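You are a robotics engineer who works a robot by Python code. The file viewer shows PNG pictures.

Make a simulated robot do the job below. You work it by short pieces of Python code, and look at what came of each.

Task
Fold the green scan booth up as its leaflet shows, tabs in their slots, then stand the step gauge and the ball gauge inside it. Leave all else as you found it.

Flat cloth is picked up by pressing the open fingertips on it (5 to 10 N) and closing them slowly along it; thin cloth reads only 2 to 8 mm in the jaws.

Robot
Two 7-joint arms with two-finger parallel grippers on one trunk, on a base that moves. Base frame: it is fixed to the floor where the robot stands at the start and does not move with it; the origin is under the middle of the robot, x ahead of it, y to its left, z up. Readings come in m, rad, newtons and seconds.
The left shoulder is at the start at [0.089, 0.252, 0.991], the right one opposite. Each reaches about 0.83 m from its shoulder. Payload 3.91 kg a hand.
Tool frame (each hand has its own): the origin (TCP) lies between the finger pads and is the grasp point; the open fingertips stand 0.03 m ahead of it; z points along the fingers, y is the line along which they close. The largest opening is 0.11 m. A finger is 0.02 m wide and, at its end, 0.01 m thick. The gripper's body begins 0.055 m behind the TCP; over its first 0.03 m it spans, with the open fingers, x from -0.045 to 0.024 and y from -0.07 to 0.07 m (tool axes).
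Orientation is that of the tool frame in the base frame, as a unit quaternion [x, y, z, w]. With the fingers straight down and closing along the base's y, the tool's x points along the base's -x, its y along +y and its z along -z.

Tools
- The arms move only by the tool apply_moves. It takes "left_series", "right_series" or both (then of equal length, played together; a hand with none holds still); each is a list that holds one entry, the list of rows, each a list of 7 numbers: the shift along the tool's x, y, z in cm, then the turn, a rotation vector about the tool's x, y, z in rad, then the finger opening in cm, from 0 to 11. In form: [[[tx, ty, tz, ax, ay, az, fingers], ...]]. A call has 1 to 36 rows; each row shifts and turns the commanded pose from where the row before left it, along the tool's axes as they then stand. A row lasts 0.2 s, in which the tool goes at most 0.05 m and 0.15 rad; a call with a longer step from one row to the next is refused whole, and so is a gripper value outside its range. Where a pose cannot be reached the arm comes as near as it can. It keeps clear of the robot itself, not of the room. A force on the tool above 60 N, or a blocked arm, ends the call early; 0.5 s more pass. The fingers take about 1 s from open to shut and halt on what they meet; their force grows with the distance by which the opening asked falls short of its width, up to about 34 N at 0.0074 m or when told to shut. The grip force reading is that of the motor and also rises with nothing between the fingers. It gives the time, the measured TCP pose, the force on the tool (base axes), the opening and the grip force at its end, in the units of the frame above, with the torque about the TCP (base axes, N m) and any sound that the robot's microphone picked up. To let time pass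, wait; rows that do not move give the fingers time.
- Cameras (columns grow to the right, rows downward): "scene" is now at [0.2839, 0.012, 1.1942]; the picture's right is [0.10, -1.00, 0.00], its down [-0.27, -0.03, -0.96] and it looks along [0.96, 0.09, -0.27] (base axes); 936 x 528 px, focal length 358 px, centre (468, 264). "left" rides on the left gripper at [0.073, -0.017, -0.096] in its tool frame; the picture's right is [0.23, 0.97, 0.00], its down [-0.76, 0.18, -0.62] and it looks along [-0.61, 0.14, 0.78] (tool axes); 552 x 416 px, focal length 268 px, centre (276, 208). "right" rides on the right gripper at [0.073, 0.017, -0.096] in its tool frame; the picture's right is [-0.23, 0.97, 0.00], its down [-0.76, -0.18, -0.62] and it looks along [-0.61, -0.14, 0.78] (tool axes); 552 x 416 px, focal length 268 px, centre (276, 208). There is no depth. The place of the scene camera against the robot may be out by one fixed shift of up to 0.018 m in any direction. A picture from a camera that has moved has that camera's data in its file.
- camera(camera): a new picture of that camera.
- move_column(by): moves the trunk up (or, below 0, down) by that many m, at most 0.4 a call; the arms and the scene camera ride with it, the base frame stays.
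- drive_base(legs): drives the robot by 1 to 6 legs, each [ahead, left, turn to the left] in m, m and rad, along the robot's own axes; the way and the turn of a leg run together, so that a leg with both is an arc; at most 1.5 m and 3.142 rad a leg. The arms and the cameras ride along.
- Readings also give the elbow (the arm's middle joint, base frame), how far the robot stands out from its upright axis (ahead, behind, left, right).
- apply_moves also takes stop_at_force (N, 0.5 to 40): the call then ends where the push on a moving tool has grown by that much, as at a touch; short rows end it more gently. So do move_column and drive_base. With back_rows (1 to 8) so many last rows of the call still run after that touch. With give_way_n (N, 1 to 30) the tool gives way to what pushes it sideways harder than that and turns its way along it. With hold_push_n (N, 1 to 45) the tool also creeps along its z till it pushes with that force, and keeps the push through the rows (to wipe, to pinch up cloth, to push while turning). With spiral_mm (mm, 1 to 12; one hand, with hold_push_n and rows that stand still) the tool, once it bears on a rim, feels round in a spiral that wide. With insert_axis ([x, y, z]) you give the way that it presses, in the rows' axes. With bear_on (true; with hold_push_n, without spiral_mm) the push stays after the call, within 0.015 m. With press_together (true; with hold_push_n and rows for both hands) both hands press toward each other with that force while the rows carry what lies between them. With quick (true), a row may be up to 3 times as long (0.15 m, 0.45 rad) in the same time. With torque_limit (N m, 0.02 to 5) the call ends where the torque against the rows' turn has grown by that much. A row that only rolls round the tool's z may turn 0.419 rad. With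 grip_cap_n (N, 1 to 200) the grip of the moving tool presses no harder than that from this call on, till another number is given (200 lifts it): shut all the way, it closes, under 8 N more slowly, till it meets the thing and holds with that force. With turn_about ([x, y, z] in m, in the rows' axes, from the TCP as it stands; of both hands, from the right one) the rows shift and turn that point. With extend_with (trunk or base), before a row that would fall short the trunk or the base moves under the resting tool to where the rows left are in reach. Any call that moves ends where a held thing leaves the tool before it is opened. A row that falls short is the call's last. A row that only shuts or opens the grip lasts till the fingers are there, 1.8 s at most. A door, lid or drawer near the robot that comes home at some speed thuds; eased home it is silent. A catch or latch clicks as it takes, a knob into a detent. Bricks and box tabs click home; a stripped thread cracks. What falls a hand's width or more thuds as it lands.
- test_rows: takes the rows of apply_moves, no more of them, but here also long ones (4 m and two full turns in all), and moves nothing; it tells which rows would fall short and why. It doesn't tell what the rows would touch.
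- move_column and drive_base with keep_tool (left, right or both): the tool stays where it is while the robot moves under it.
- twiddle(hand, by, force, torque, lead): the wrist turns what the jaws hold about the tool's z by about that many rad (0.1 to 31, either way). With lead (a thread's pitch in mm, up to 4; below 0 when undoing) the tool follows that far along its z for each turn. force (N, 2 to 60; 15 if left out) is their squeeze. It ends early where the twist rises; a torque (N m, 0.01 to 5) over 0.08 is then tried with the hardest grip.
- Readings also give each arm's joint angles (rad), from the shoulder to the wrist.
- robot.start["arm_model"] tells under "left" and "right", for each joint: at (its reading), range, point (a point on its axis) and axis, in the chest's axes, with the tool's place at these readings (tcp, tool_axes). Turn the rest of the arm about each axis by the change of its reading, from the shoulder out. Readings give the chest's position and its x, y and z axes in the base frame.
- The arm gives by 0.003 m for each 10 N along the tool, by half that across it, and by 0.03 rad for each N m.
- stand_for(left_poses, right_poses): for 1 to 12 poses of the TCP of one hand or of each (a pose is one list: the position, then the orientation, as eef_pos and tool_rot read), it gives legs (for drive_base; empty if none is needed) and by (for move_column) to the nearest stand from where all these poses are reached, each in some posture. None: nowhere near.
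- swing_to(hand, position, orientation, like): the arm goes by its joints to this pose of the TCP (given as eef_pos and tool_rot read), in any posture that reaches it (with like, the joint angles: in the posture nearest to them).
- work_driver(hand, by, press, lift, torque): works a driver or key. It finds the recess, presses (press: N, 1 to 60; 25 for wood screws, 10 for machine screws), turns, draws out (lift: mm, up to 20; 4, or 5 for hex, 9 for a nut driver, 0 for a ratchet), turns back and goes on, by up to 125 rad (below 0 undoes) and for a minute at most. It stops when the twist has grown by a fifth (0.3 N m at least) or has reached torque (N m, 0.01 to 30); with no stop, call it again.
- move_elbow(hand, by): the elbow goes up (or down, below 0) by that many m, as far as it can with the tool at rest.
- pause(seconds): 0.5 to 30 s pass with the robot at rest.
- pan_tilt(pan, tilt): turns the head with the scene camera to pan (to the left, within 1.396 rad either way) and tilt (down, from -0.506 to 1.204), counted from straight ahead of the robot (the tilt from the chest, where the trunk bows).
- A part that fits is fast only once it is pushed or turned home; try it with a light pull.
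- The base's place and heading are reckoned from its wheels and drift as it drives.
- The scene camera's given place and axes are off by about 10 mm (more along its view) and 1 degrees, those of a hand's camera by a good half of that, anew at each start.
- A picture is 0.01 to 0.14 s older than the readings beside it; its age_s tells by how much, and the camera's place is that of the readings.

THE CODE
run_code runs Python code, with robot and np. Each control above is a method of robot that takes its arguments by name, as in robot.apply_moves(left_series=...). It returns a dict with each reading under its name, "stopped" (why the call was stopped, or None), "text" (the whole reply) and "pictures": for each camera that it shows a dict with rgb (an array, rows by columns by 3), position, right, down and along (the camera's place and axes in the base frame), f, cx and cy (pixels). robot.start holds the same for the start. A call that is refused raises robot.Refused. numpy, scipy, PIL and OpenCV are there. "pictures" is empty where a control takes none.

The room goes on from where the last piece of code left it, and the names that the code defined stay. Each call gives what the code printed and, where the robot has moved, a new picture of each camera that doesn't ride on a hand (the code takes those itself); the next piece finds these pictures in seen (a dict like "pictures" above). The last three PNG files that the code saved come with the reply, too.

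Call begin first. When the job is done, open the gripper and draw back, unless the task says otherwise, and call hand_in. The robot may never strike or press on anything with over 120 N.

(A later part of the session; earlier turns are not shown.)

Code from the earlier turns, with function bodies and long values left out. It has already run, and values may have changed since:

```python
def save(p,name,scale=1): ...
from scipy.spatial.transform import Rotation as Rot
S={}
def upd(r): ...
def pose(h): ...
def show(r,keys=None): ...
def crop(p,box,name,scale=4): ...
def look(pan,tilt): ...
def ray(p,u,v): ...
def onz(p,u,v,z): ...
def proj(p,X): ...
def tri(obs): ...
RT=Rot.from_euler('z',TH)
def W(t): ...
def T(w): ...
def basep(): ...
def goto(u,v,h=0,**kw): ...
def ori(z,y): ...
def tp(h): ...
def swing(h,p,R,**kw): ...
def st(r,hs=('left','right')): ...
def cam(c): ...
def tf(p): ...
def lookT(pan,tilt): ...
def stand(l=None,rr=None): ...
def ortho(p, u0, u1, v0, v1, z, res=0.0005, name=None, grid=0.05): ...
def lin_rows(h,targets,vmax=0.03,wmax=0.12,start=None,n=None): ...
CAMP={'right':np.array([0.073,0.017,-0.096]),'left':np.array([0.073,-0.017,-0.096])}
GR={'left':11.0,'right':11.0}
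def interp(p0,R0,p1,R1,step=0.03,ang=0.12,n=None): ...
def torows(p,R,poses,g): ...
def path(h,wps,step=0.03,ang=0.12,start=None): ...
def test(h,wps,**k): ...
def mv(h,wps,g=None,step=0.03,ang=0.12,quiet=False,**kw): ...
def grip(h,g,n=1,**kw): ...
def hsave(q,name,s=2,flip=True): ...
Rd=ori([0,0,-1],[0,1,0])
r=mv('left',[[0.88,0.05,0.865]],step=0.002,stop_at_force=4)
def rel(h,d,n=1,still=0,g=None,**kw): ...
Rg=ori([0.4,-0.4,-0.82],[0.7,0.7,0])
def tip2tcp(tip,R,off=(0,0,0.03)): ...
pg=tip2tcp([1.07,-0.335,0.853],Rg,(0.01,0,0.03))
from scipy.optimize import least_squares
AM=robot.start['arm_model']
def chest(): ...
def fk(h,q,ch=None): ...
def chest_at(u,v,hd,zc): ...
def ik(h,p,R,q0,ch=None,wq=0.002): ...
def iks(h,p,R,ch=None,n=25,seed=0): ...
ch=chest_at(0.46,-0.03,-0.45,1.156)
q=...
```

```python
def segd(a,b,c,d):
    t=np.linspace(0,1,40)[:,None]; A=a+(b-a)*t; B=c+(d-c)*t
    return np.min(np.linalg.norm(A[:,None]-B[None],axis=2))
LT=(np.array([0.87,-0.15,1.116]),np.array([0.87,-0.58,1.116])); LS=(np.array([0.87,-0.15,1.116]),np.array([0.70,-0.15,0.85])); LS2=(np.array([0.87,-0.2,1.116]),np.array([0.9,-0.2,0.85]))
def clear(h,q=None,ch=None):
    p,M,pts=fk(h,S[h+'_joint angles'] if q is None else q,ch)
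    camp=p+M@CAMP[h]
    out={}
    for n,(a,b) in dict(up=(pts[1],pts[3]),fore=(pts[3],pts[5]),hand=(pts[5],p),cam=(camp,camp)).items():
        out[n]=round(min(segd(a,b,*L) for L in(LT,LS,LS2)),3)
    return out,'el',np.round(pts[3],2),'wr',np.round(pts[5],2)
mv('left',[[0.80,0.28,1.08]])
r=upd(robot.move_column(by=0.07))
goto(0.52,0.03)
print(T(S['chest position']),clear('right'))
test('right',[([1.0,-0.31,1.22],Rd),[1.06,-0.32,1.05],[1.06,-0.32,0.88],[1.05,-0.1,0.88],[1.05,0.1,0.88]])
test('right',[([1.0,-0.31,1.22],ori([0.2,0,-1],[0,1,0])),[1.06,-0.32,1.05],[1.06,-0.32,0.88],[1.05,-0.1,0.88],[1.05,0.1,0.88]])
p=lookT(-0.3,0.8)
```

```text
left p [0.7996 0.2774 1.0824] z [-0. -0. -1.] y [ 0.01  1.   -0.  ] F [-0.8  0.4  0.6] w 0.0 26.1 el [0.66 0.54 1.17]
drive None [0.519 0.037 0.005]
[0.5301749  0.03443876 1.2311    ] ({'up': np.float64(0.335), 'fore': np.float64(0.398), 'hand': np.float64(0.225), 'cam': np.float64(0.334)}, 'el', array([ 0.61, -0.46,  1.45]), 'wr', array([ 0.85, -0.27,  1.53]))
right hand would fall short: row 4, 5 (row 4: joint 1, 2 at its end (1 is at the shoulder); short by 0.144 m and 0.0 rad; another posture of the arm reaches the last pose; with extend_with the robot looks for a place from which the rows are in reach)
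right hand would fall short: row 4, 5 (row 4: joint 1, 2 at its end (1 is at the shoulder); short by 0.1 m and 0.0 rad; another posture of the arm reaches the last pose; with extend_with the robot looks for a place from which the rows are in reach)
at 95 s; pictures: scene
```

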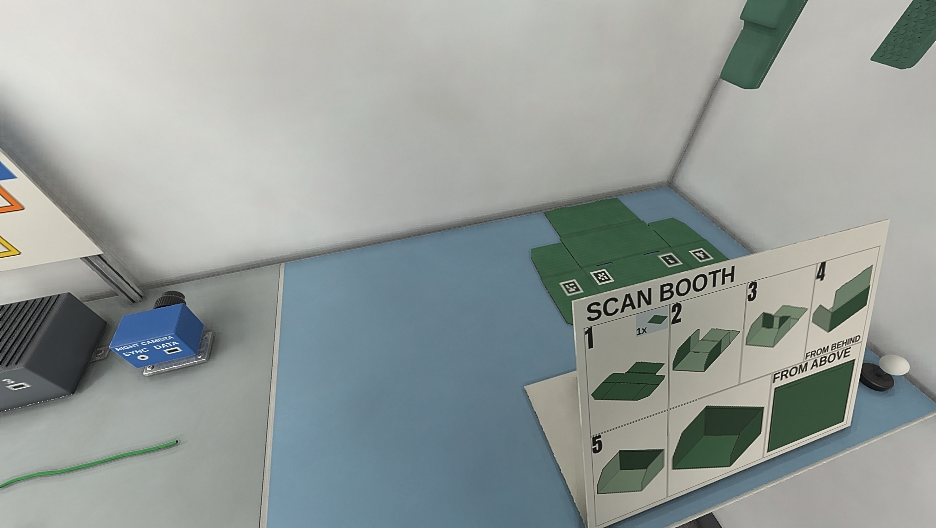

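```python
Rg=ori([0.15,0,-1],[0,1,0])
for tgt in([1.06,-0.33,0.883],[1.0,-0.31,1.2]):
    print(tgt)
    for q in iks('right',np.array(tgt),Rg,n=16): print(np.round(q,2),clear('right',q))
print(S['right_joint angles'])
```

```text
[1.06, -0.33, 0.883]
[ 1.23  0.87 -1.1   1.45 -2.02  1.37 -2.62] ({'up': np.float64(0.12), 'fore': np.float64(0.027), 'hand': np.float64(0.168), 'cam': np.float64(0.142)}, 'el', array([ 0.75, -0.45,  1.1 ]), 'wr', array([ 1.03, -0.33,  1.07]))
[ 0.9  -0.09  0.47  1.45  2.84  1.85  2.67] ({'up': np.float64(0.051), 'fore': np.float64(0.051), 'hand': np.float64(0.168), 'cam': np.float64(0.142)}, 'el', array([ 0.77, -0.2 ,  0.97]), 'wr', array([ 1.03, -0.33,  1.07]))
[ 1.64  0.91 -1.75  1.45 -1.75  1.1  -2.53] ({'up': np.float64(0.114), 'fore': np.float64(0.02), 'hand': np.float64(0.168), 'cam': np.float64(0.142)}, 'el', array([ 0.77, -0.46,  1.18]), 'wr', array([ 1.03, -0.33,  1.07]))
[ 0.9   0.62 -0.46  1.45  0.74 -1.67  0.3 ] ({'up': np.float64(0.166), 'fore': np.float64(0.073), 'hand': np.float64(0.168), 'cam': np.float64(0.142)}, 'el', array([ 0.74, -0.4 ,  1.02]), 'wr', array([ 1.03, -0.33,  1.07]))
[ 1.18 -0.38  1.02  1.45 -0.82 -1.62 -0.83] ({'up': np.float64(0.035), 'fore': np.float64(0.013), 'hand': np.float64(0.168), 'cam': np.float64(0.142)}, 'el', array([ 0.81, -0.12,  1.04]), 'wr', array([ 1.03, -0.33,  1.07]))
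[-0.98  2.52  0.45  1.45 -1.14  0.6  -2.61] ({'up': np.float64(0.178), 'fore': np.float64(0.086), 'hand': np.float64(0.168), 'cam': np.float64(0.142)}, 'el', array([ 0.82, -0.4 ,  1.29]), 'wr', array([ 1.03, -0.33,  1.07]))
[ 0.91 -0.1   0.48  1.45 -0.31 -1.85 -0.48] ({'up': np.float64(0.049), 'fore': np.float64(0.049), 'hand': np.float64(0.168), 'cam': np.float64(0.142)}, 'el', array([ 0.77, -0.2 ,  0.97]), 'wr', array([ 1.03, -0.33,  1.07]))
[ 0.89  0.6  -0.42  1.45 -2.43  1.69 -2.86] ({'up': np.float64(0.169), 'fore': np.float64(0.076), 'hand': np.float64(0.168), 'cam': np.float64(0.142)}, 'el', array([ 0.74, -0.4 ,  1.01]), 'wr', array([ 1.03, -0.33,  1.07]))
[ 2.1  -0.17  2.55  1.45  1.23  0.65  2.1 ] ({'up': np.float64(0.168), 'fore': np.float64(0.105), 'hand': np.float64(0.168), 'cam': np.float64(0.142)}, 'el', array([ 0.88, -0.18,  1.29]), 'wr', array([ 1.03, -0.33,  1.07]))
[ 0.94  0.68 -0.56  1.45  0.81 -1.63  0.35] ({'up': np.float64(0.158), 'fore': np.float64(0.067), 'hand': np.float64(0.168), 'cam': np.float64(0.142)}, 'el', array([ 0.74, -0.41,  1.03]), 'wr', array([ 1.03, -0.33,  1.07]))
[ 0.84  0.48 -0.24  1.45 -2.6   1.77 -2.98] ({'up': np.float64(0.184), 'fore': np.float64(0.087), 'hand': np.float64(0.168), 'cam': np.float64(0.142)}, 'el', array([ 0.74, -0.36,  0.99]), 'wr', array([ 1.03, -0.33,  1.07]))
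[ 1.   -0.23  0.69  1.45  2.61  1.78  2.5 ] ({'up': np.float64(0.011), 'fore': np.float64(0.011), 'hand': np.float64(0.168), 'cam': np.float64(0.142)}, 'el', array([ 0.79, -0.16,  1.  ]), 'wr', array([ 1.03, -0.33,  1.07]))
[1.0, -0.31, 1.2]
[ 1.79  0.96 -1.01  1.73 -1.62  1.99 -2.41] ({'up': np.float64(0.158), 'fore': np.float64(0.157), 'hand': np.float64(0.155), 'cam': np.float64(0.174)}, 'el', array([ 0.76, -0.48,  1.23]), 'wr', array([ 0.97, -0.31,  1.39]))
[ 2.88 -0.29  2.55  1.73  0.67  1.03  2.41] ({'up': np.float64(0.325), 'fore': np.float64(0.29), 'hand': np.float64(0.155), 'cam': np.float64(0.174)}, 'el', array([ 0.74, -0.14,  1.49]), 'wr', array([ 0.97, -0.31,  1.39]))
[ 2.1   1.02 -1.43  1.73 -1.47  1.8  -2.42] ({'up': np.float64(0.209), 'fore': np.float64(0.203), 'hand': np.float64(0.155), 'cam': np.float64(0.174)}, 'el', array([ 0.74, -0.49,  1.28]), 'wr', array([ 0.97, -0.31,  1.39]))
[-0.22  2.39  0.5   1.73  2.19 -1.22  0.51] ({'up': np.float64(0.327), 'fore': np.float64(0.286), 'hand': np.float64(0.155), 'cam': np.float64(0.174)}, 'el', array([ 0.69, -0.43,  1.44]), 'wr', array([ 0.97, -0.31,  1.39]))
[-0.18  2.45  0.42  1.73 -0.88  1.16 -2.67] ({'up': np.float64(0.33), 'fore': np.float64(0.288), 'hand': np.float64(0.155), 'cam': np.float64(0.174)}, 'el', array([ 0.69, -0.42,  1.45]), 'wr', array([ 0.97, -0.31,  1.39]))
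[ 1.79  0.96 -1.01  1.73 -1.62  1.99 -2.41] ({'up': np.float64(0.158), 'fore': np.float64(0.157), 'hand': np.float64(0.155), 'cam': np.float64(0.174)}, 'el', array([ 0.76, -0.48,  1.23]), 'wr', array([ 0.97, -0.31,  1.39]))
[-0.35  2.27  0.74  1.73  2.03 -1.36  0.6 ] ({'up': np.float64(0.313), 'fore': np.float64(0.276), 'hand': np.float64(0.155), 'cam': np.float64(0.174)}, 'el', array([ 0.7 , -0.46,  1.4 ]), 'wr', array([ 0.97, -0.31,  1.39]))
[ 1.79  0.96 -1.01  1.73 -1.62  1.99 -2.41] ({'up': np.float64(0.158), 'fore': np.float64(0.157), 'hand': np.float64(0.155), 'cam': np.float64(0.174)}, 'el', array([ 0.76, -0.48,  1.23]), 'wr', array([ 0.97, -0.31,  1.39]))
[0.093, 2.265, 0.778, 1.878, -0.742, 1.763, -2.403]
at 95 s; pictures: none, as the robot has not moved
```

```python
Rg=ori([0.25,-0.45,-0.86],[0.87,0.48,0])
pg=tip2tcp([1.085,-0.335,0.853],Rg,(0.01,0,0.03)); print(pg)
for b in[(0.46,-0.08,-0.5,1.16),(0.46,-0.10,-0.6,1.16),(0.47,-0.14,-0.5,1.16)]:
    ch=chest_at(*b); q=np.array([1.85,0.475,-1.621,1.991,1.381,-1.517,1.52])
    for p in [[1.0,0.1,0.95],[1.05,-0.1,0.93],pg]:
        q,e=ik('left',np.array(p),Rg,q,ch)
    print(b,np.round(q,2),round(e,4),clear('left',q,ch))
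```

```text
[ 1.08166214 -0.32904366  0.88387686]
(0.46, -0.08, -0.5, 1.16) [ 1.85  0.4  -1.63  1.29  1.24 -0.91  0.44] 0.0 ({'up': np.float64(0.214), 'fore': np.float64(0.141), 'hand': np.float64(0.162), 'cam': np.float64(0.127)}, 'el', array([0.96, 0.05, 1.1 ]), 'wr', array([ 1.03, -0.24,  1.05]))
(0.46, -0.1, -0.6, 1.16) [ 1.88  0.62 -1.69  1.5   1.2  -0.89  0.55] 0.0 ({'up': np.float64(0.21), 'fore': np.float64(0.147), 'hand': np.float64(0.162), 'cam': np.float64(0.127)}, 'el', array([0.98, 0.05, 1.11]), 'wr', array([ 1.03, -0.24,  1.05]))
(0.47, -0.14, -0.5, 1.16) [ 1.89  0.58 -1.7   1.54  1.21 -0.89  0.52] 0.0 ({'up': np.float64(0.203), 'fore': np.float64(0.146), 'hand': np.float64(0.162), 'cam': np.float64(0.127)}, 'el', array([0.97, 0.05, 1.11]), 'wr', array([ 1.03, -0.24,  1.05]))
at 95 s; pictures: none, as the robot has not moved
```

```python
mv('right',[[0.80,-0.25,1.36]])
goto(0.45,0.03)
goto(0.45,-0.09,-0.55)
r=upd(robot.move_column(by=-0.07)); st(r)
test('left',[([1.0,0.0,1.0],Rg),pg+[0,0.15,0.05],pg+[0,0,0.03],pg,pg+[-0.015,0.2,0],pg+[-0.015,0.45,0]])
mv('left',[([1.0,0.0,1.0],Rg),pg+[0,0.15,0.06]],g=6.0)
print(clear('left'))
q=cam('left'); hsave(q,'a.png')
ortho(q,0.85,1.32,-0.76,-0.15,0.853,name='b.png');
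p=lookT(0.3,0.7)
```

```text
right p [ 0.7993 -0.2502  1.3593] z [ 0.  0. -1.] y [-0.  1.  0.] F [-0.1  0.2 -1.1] w 0.1102 0.1 el [ 0.59 -0.46  1.45]
drive None [0.448 0.027 0.008]
drive None [ 0.452 -0.09  -0.558]
left p [ 0.8909 -0.0086  1.0829] z [-0.  0. -1.] y [ 0.54  0.84 -0.  ] F [ 0.5 -0.4  0.2] w 0.0 26.7 el [0.92 0.26 1.13]
right p [ 0.5399 -0.4796  1.2908] z [ 0. -0. -1.] y [ 0.53  0.85 -0.  ] F [ 0.1  0.4 -0.2] w 0.1102 0.2 el [ 0.27 -0.57  1.36]
every row is in reach
left p [ 1.0812 -0.1823  0.9435] z [ 0.25 -0.45 -0.86] y [0.87 0.48 0.  ] F [ 0.8 -0.4  0.7] w 0.0602 0.0 el [0.94 0.2  1.05]
({'up': np.float64(0.295), 'fore': np.float64(0.172), 'hand': np.float64(0.172), 'cam': np.float64(0.166)}, 'el', array([0.94, 0.19, 1.05]), 'wr', array([ 1.03, -0.1 ,  1.11]))
at 107 s; pictures: scene, a.png, b.png
```

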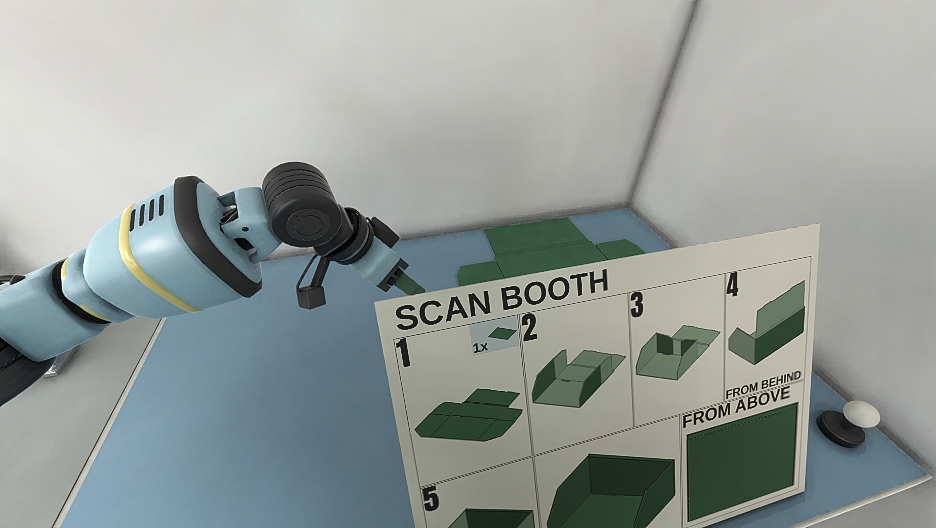

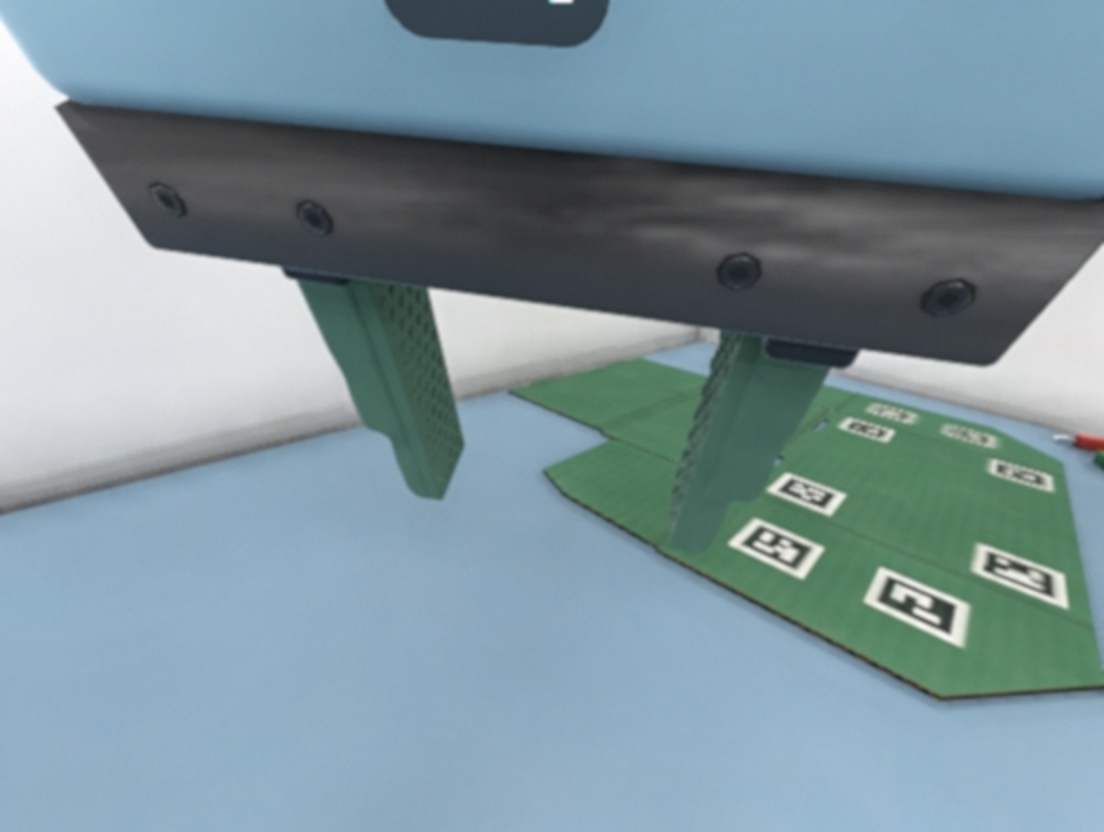

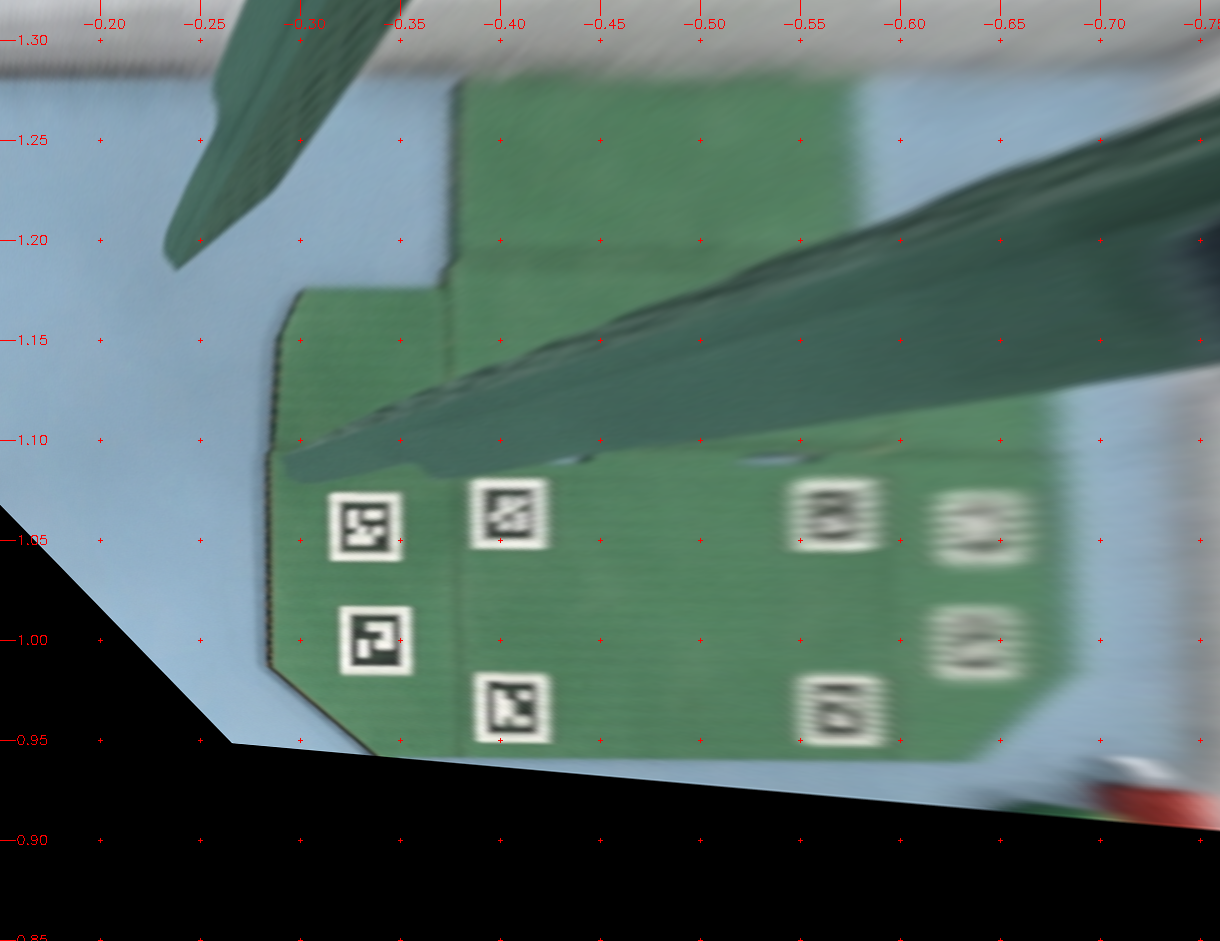

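```python
pg=tip2tcp([1.065,-0.335,0.853],Rg,(0.01,0,0.03))
mv('left',[pg+[0,0,0.03],pg+[0,0,0.012]]); print(clear('left'))
r=mv('left',[pg+[0,0,-0.008]],step=0.002,stop_at_force=3)
rel('left',[0,0,-0.0015],still=2)
rel('left',[-0.008,0.05,0],n=8,still=2)
q=cam('left'); hsave(q,'a.png')
```

```text
left p [ 1.063  -0.3286  0.8964] z [ 0.25 -0.45 -0.86] y [0.88 0.48 0.  ] F [-0.7  0.4  0.8] w 0.0602 0.0 el [0.95 0.06 1.03]
({'up': np.float64(0.218), 'fore': np.float64(0.124), 'hand': np.float64(0.143), 'cam': np.float64(0.109)}, 'el', array([0.95, 0.06, 1.03]), 'wr', array([ 1.01, -0.24,  1.06]))
STOPPED: stopped in row 9 (left hand): the force on the tool changed by as much as was asked; the commanded pose now lies on the row's line, as far along as the tool got
left p [ 1.0622 -0.3291  0.8832] z [ 0.25 -0.45 -0.86] y [0.88 0.48 0.  ] F [ 0.7 -0.3  1.1] w 0.0602 0.0 el [0.94 0.06 1.02]
left p [ 1.0623 -0.3294  0.8831] z [ 0.25 -0.45 -0.86] y [0.88 0.48 0.  ] F [ 0.4 -0.7  2.2] w 0.0599 0.1 el [0.94 0.06 1.02]
left p [ 1.0514 -0.2777  0.8845] z [ 0.25 -0.45 -0.86] y [ 0.88  0.48 -0.  ] F [-0.4 -0.9  3.6] w 0.0602 0.0 el [0.94 0.11 1.02]
at 114 s; pictures: scene, a.png
```

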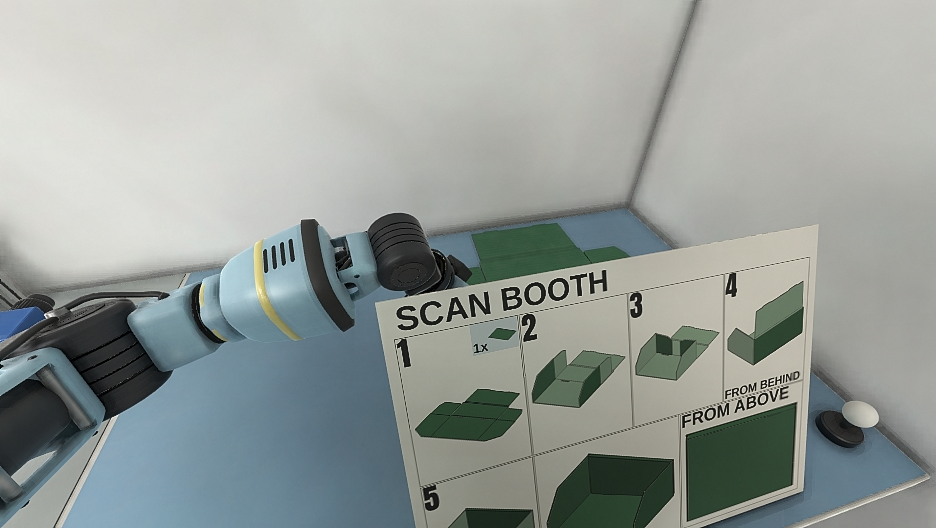

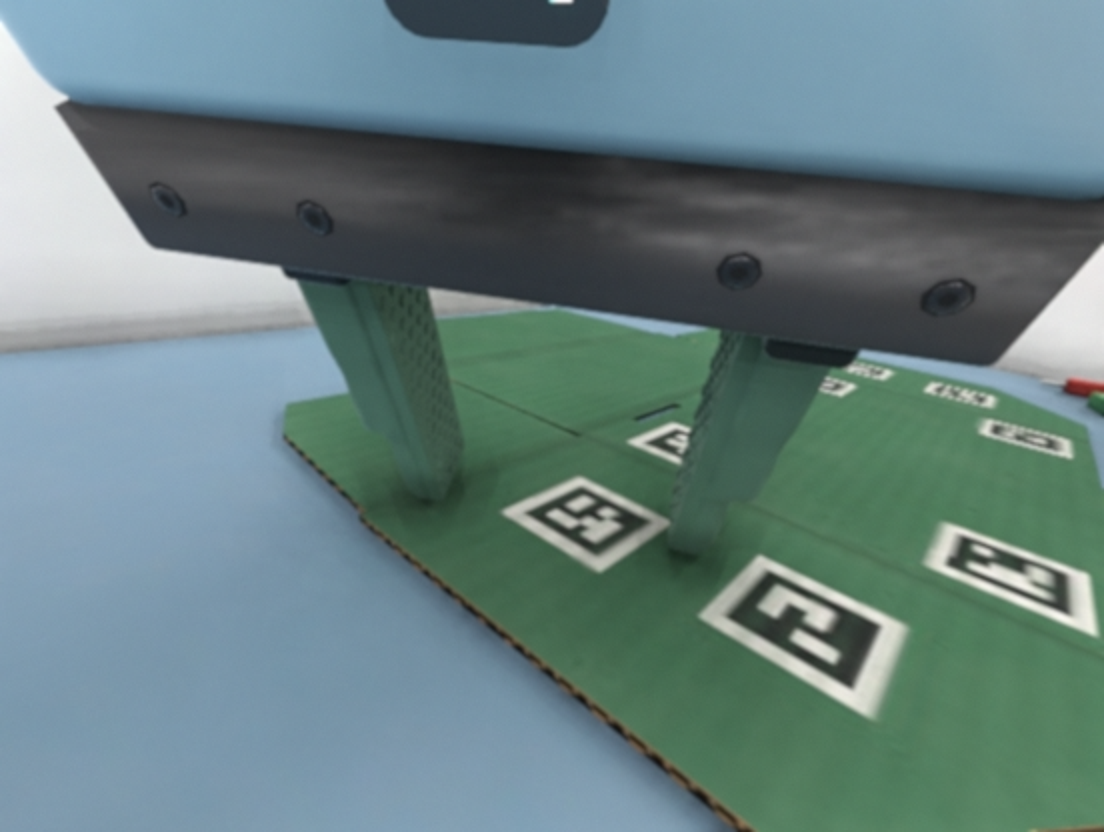

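```python
for i in range(3):
    rel('left',[-0.003,0.10,-0.0003],n=10,still=2)
    print(clear('left'))
q=cam('left'); hsave(q,'a.png')
```

```text
left p [ 1.0485 -0.1766  0.8843] z [ 0.25 -0.45 -0.86] y [ 0.87  0.49 -0.  ] F [ 0.2 -1.3  4. ] w 0.0602 0.0 el [0.93 0.2  1.03]
({'up': np.float64(0.301), 'fore': np.float64(0.159), 'hand': np.float64(0.15), 'cam': np.float64(0.142)}, 'el', array([0.93, 0.21, 1.03]), 'wr', array([ 1.  , -0.09,  1.05]))
left p [ 1.0476 -0.0787  0.8846] z [ 0.25 -0.45 -0.86] y [0.88 0.48 0.  ] F [-0.3  1.2 -0.6] w 0.0602 0.0 el [0.89 0.3  1.07]
({'up': np.float64(0.321), 'fore': np.float64(0.215), 'hand': np.float64(0.193), 'cam': np.float64(0.228)}, 'el', array([0.89, 0.29, 1.07]), 'wr', array([1.  , 0.01, 1.05]))
left p [1.0444 0.0236 0.883 ] z [ 0.25 -0.45 -0.86] y [0.88 0.48 0.  ] F [-0.1  0.2 -0.1] w 0.0602 0.0 el [0.84 0.35 1.14]
({'up': np.float64(0.321), 'fore': np.float64(0.296), 'hand': np.float64(0.267), 'cam': np.float64(0.323)}, 'el', array([0.84, 0.36, 1.14]), 'wr', array([1.  , 0.11, 1.05]))
at 122 s; pictures: scene, a.png
```

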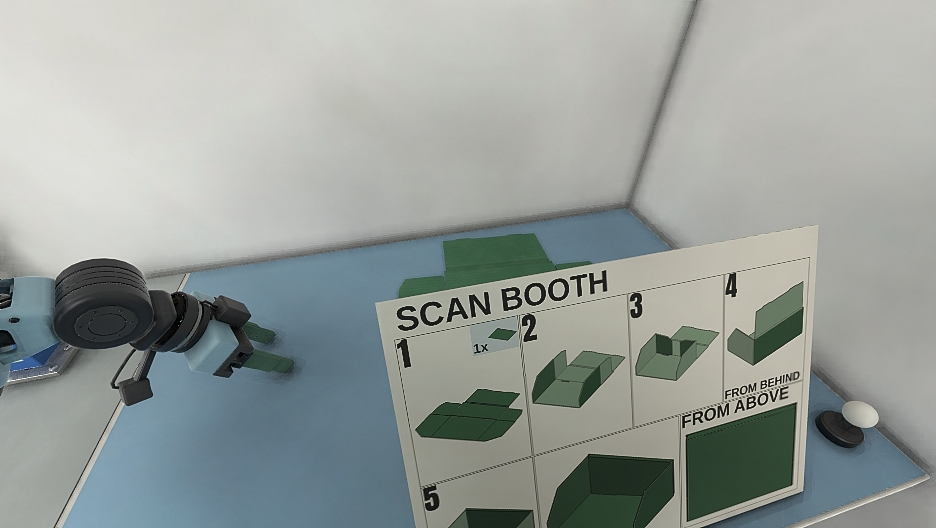

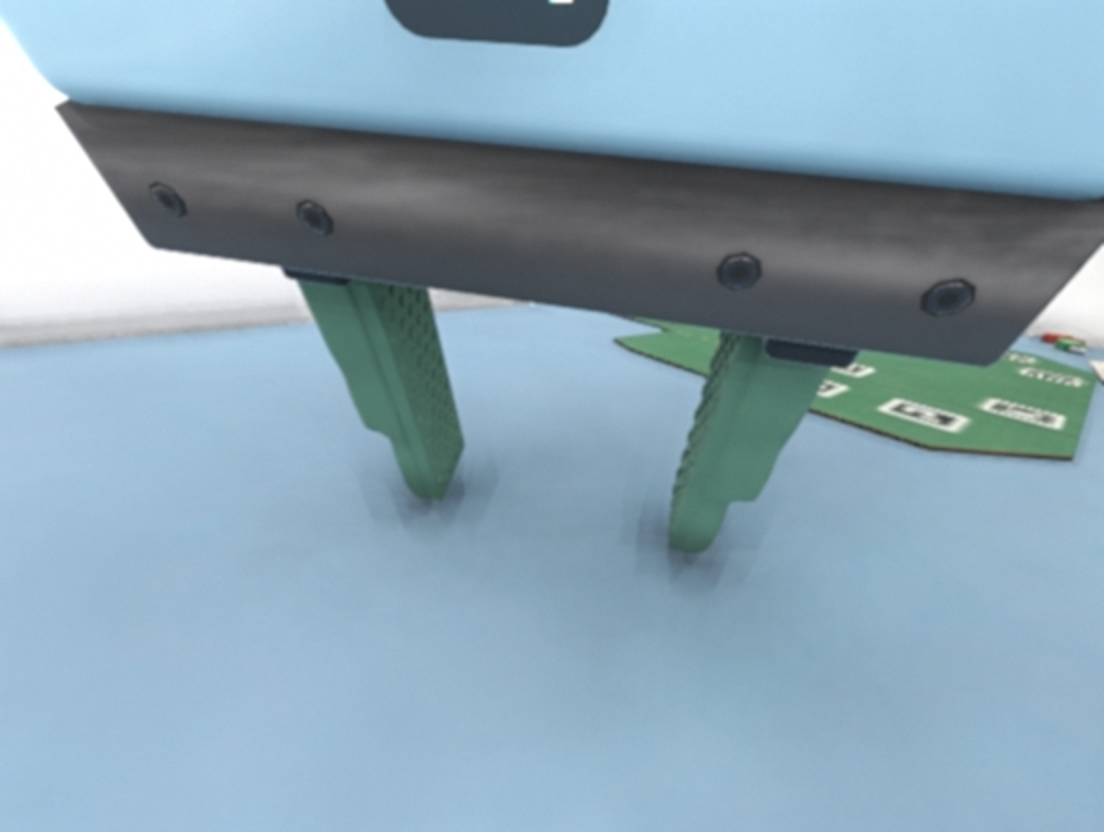

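```python
mv('left',[[1.04,0.0,0.95],[1.04,-0.08,0.95]])
q=cam('left'); ortho(q,0.85,1.32,-0.66,-0.05,0.853,name='b.png');
```

```text
left p [ 1.0427 -0.0813  0.9496] z [ 0.25 -0.45 -0.86] y [0.87 0.48 0.  ] F [-0.3  0.9  0.6] w 0.0602 0.1 el [0.9  0.3  1.09]
at 123 s; pictures: scene, b.png
```

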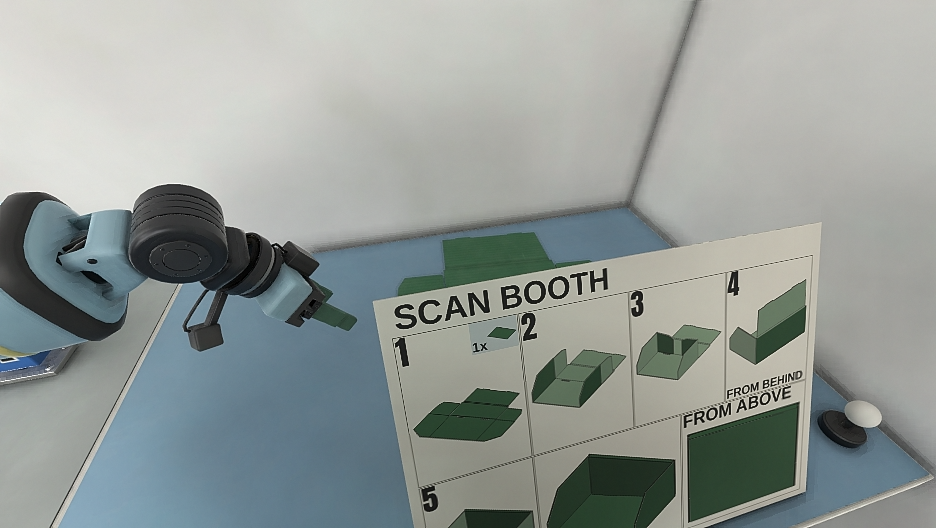

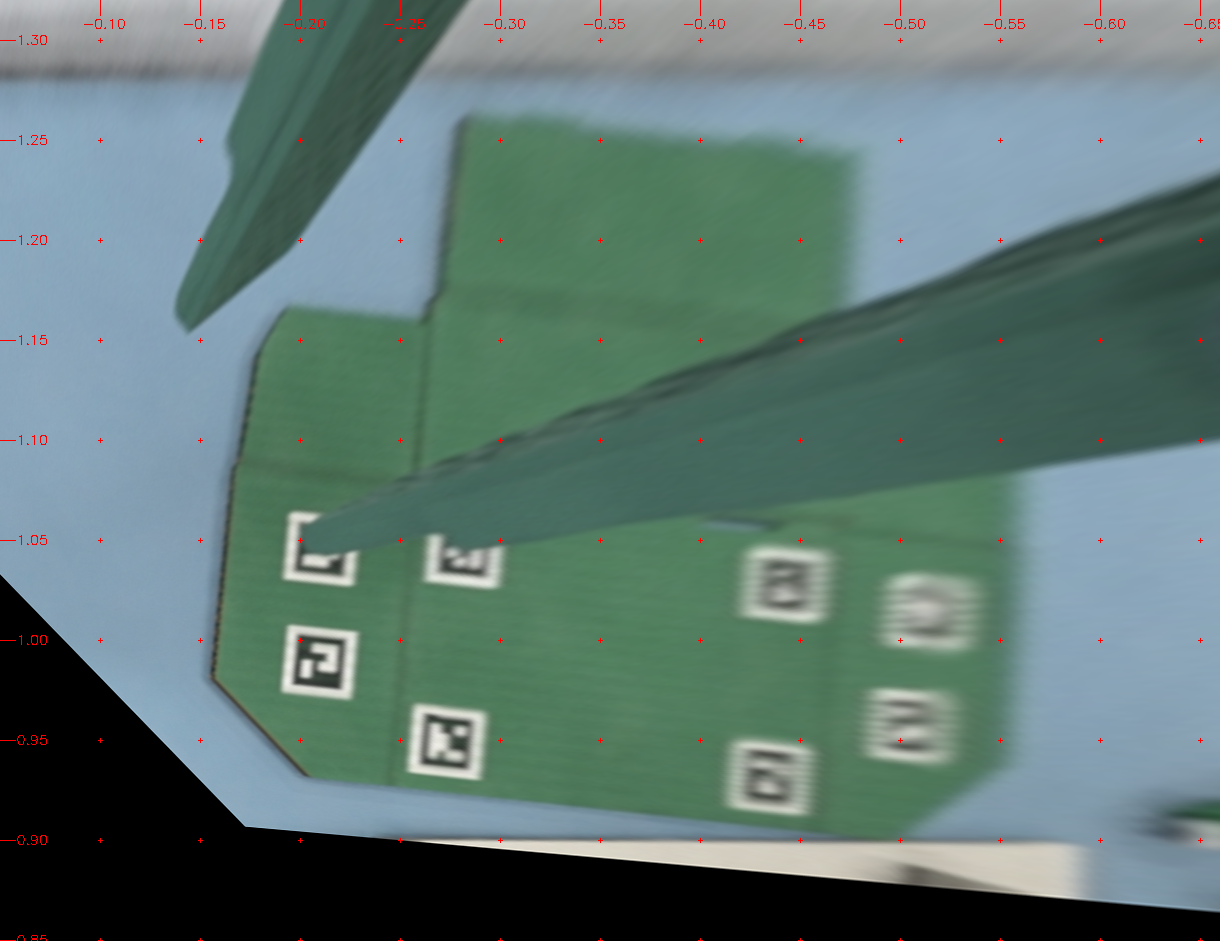

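```python
Rg=ori([0.15,-0.33,-0.93],[0.91,0.41,0])
pg=tip2tcp([1.075,-0.235,0.853],Rg,(0.01,0,0.03))
mv('left',[(pg+[0,0,0.03],Rg),pg+[0,0,0.010]],g=9.0); print(clear('left'))
r=mv('left',[pg+[0,0,-0.008]],step=0.002,stop_at_force=3)
rel('left',[0,0,-0.003],still=2)
def slide(h,d,yaw=0,n=10,still=2,**kw):
    p,R=tp(h); tip=p+R.apply([0,0,0.03]); R1=Rot.from_euler('z',yaw)*R
    poses=interp(p,R,tip+np.array(d)-R1.apply([0,0,0.03]),R1,n=n); poses+=[poses[-1]]*still
    r=upd(robot.apply_moves(**{h+'_series':[torows(p,R,poses,GR[h])]},**kw)); st(r,h); return r
slide('left',[0.005,0.04,0],0.08)
q=cam('left'); ortho(q,0.85,1.32,-0.66,-0.05,0.853,name='b.png');
```

```text
left p [ 1.0725 -0.2327  0.8952] z [ 0.15 -0.34 -0.93] y [ 0.91  0.41 -0.  ] F [ 0.3 -0.1  0. ] w 0.0904 0.0 el [0.96 0.12 1.04]
({'up': np.float64(0.261), 'fore': np.float64(0.169), 'hand': np.float64(0.171), 'cam': np.float64(0.138)}, 'el', array([0.95, 0.12, 1.03]), 'wr', array([ 1.04, -0.17,  1.07]))
STOPPED: stopped in row 9 (left hand): the force on the tool changed by as much as was asked; the commanded pose now lies on the row's line, as far along as the tool got
left p [ 1.0738 -0.2344  0.8829] z [ 0.15 -0.34 -0.93] y [ 0.91  0.41 -0.  ] F [-0.2  0.7  0.1] w 0.0904 0.0 el [0.95 0.12 1.03]
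left p [ 1.0738 -0.2345  0.8827] z [ 0.15 -0.34 -0.93] y [0.91 0.41 0.  ] F [0.2 0.9 4.5] w 0.0904 0.1 el [0.95 0.12 1.03]
left p [ 1.0756 -0.1961  0.8843] z [ 0.18 -0.32 -0.93] y [0.88 0.48 0.  ] F [ 1.  -2.6  6.7] w 0.0904 0.0 el [0.95 0.16 1.03]
at 131 s; pictures: scene, b.png
```

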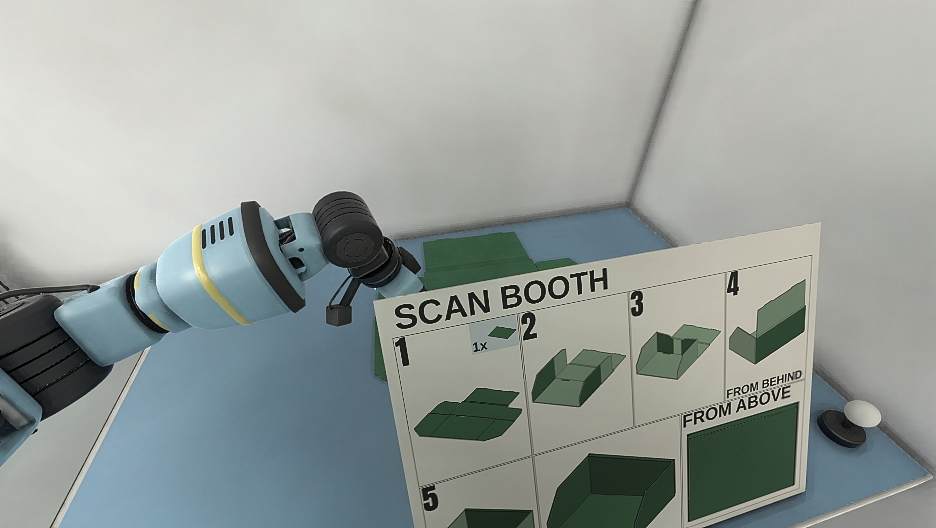

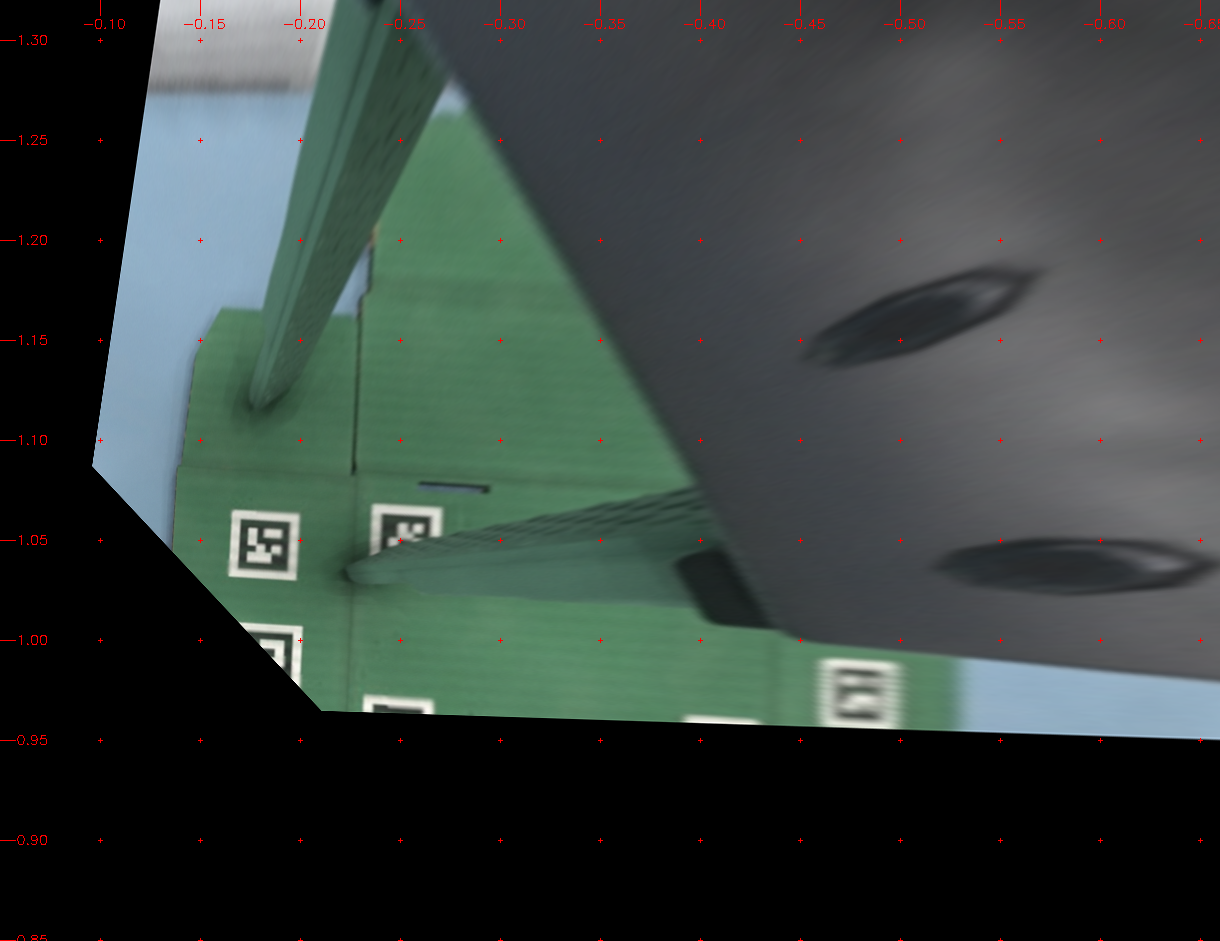

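```python
slide('left',[0.002,0.08,0],0.03,n=14,hold_push_n=10)
q=cam('left'); ortho(q,0.85,1.32,-0.5,0.1,0.853,name='a.png');
slide('left',[0.0,0.10,0],0.0,n=14,hold_push_n=10)
q=cam('left'); ortho(q,0.85,1.32,-0.45,0.15,0.853,name='b.png');
```

```text
left p [ 1.0796 -0.1205  0.8842] z [ 0.19 -0.33 -0.92] y [ 0.86  0.5  -0.  ] F [ 0.3 -6.5 16.4] w 0.09 0.0 el [0.93 0.23 1.04]
left p [ 1.079  -0.0222  0.8834] z [ 0.2  -0.33 -0.92] y [0.86 0.5  0.  ] F [-0.6 -7.3 15.6] w 0.09 0.1 el [0.89 0.31 1.08]
at 137 s; pictures: scene, a.png, b.png
```

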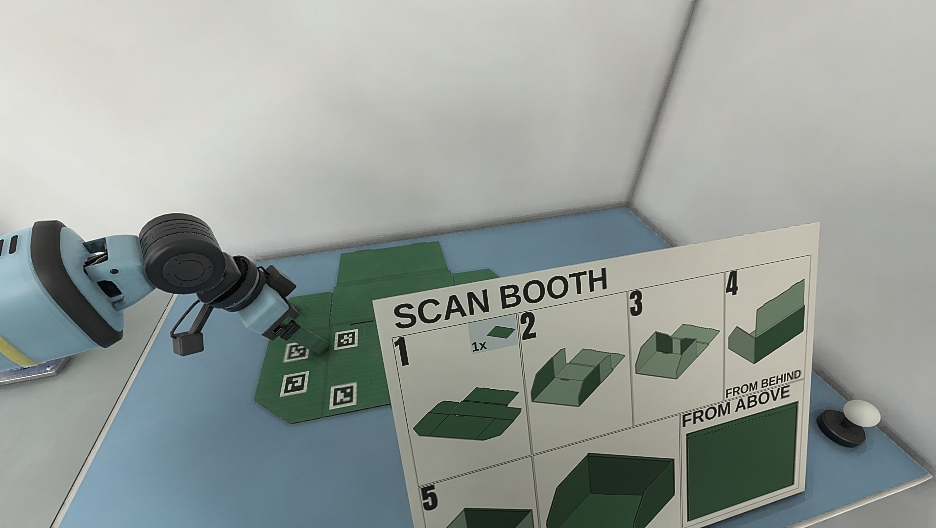

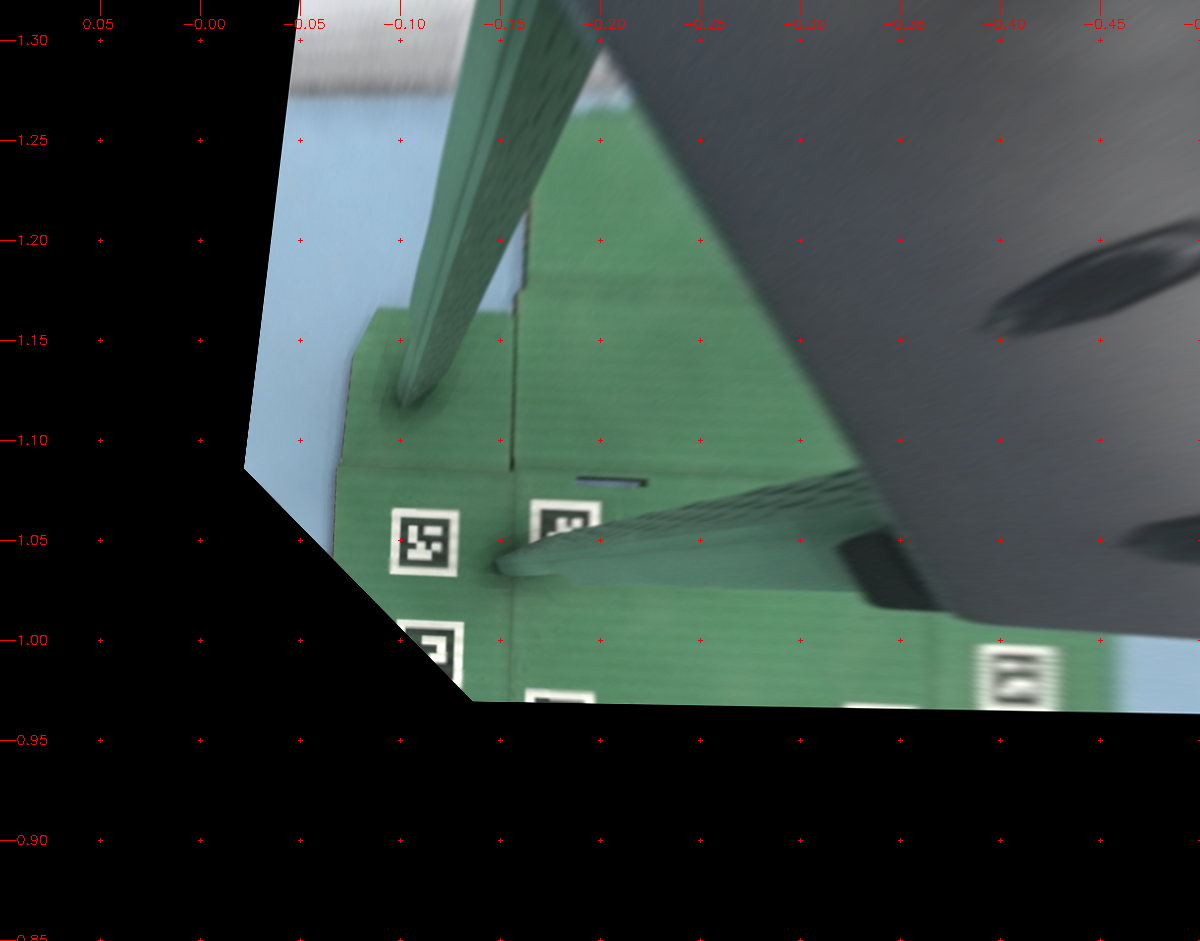

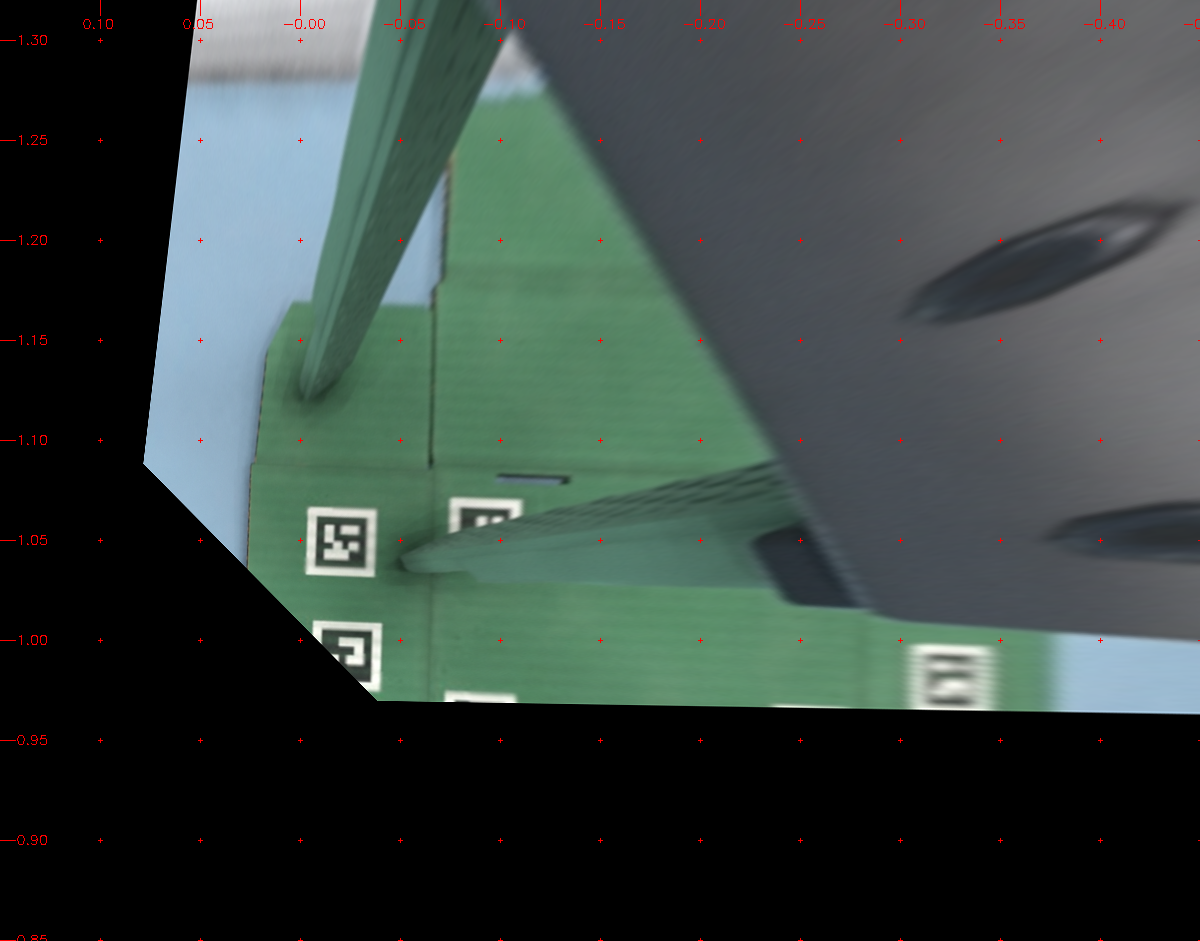

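```python
slide('left',[-0.003,0.09,0],0.0,n=14,hold_push_n=10)
rel('left',[0,0,0.03],n=3)
mv('left',[([0.92,0.05,1.12],ori([0,0,-1],[0.5,0.86,0]))])
goto(0.45,-0.09,0)
goto(0.47,0.06,0)
st({})
p=lookT(0,0.8); ortho(p,0.65,1.32,-0.35,0.45,0.853,res=0.0007,name='a.png');
```

```text
left p [1.0775 0.0692 0.8831] z [ 0.19 -0.33 -0.92] y [ 0.86  0.51 -0.  ] F [ 1.  -7.1 14.1] w 0.0902 0.0 el [0.84 0.36 1.13]
left p [1.0761 0.0718 0.9068] z [ 0.19 -0.31 -0.93] y [0.86 0.51 0.  ] F [ 0.  -0.1 -0.1] w 0.0902 0.0 el [0.84 0.36 1.14]
left p [0.9224 0.0488 1.1196] z [-0.  0. -1.] y [0.5  0.86 0.  ] F [ 0.  -0.1  0.2] w 0.0902 0.0 el [0.88 0.32 1.16]
drive None [ 0.451 -0.092  0.019]
drive None [0.467 0.067 0.006]
left p [0.7917 0.4333 1.1202] z [ 0.  0. -1.] y [-0.03  1.    0.  ] F [-0.1 -0.7  0. ] w 0.0902 0.0 el [0.62 0.64 1.16]
right p [ 0.7498 -0.2203  1.291 ] z [ 0.  0. -1.] y [-0.01  1.    0.  ] F [ 0.4  1.  -0.1] w 0.1102 0.0 el [ 0.56 -0.44  1.36]
at 151 s; pictures: scene, a.png
```

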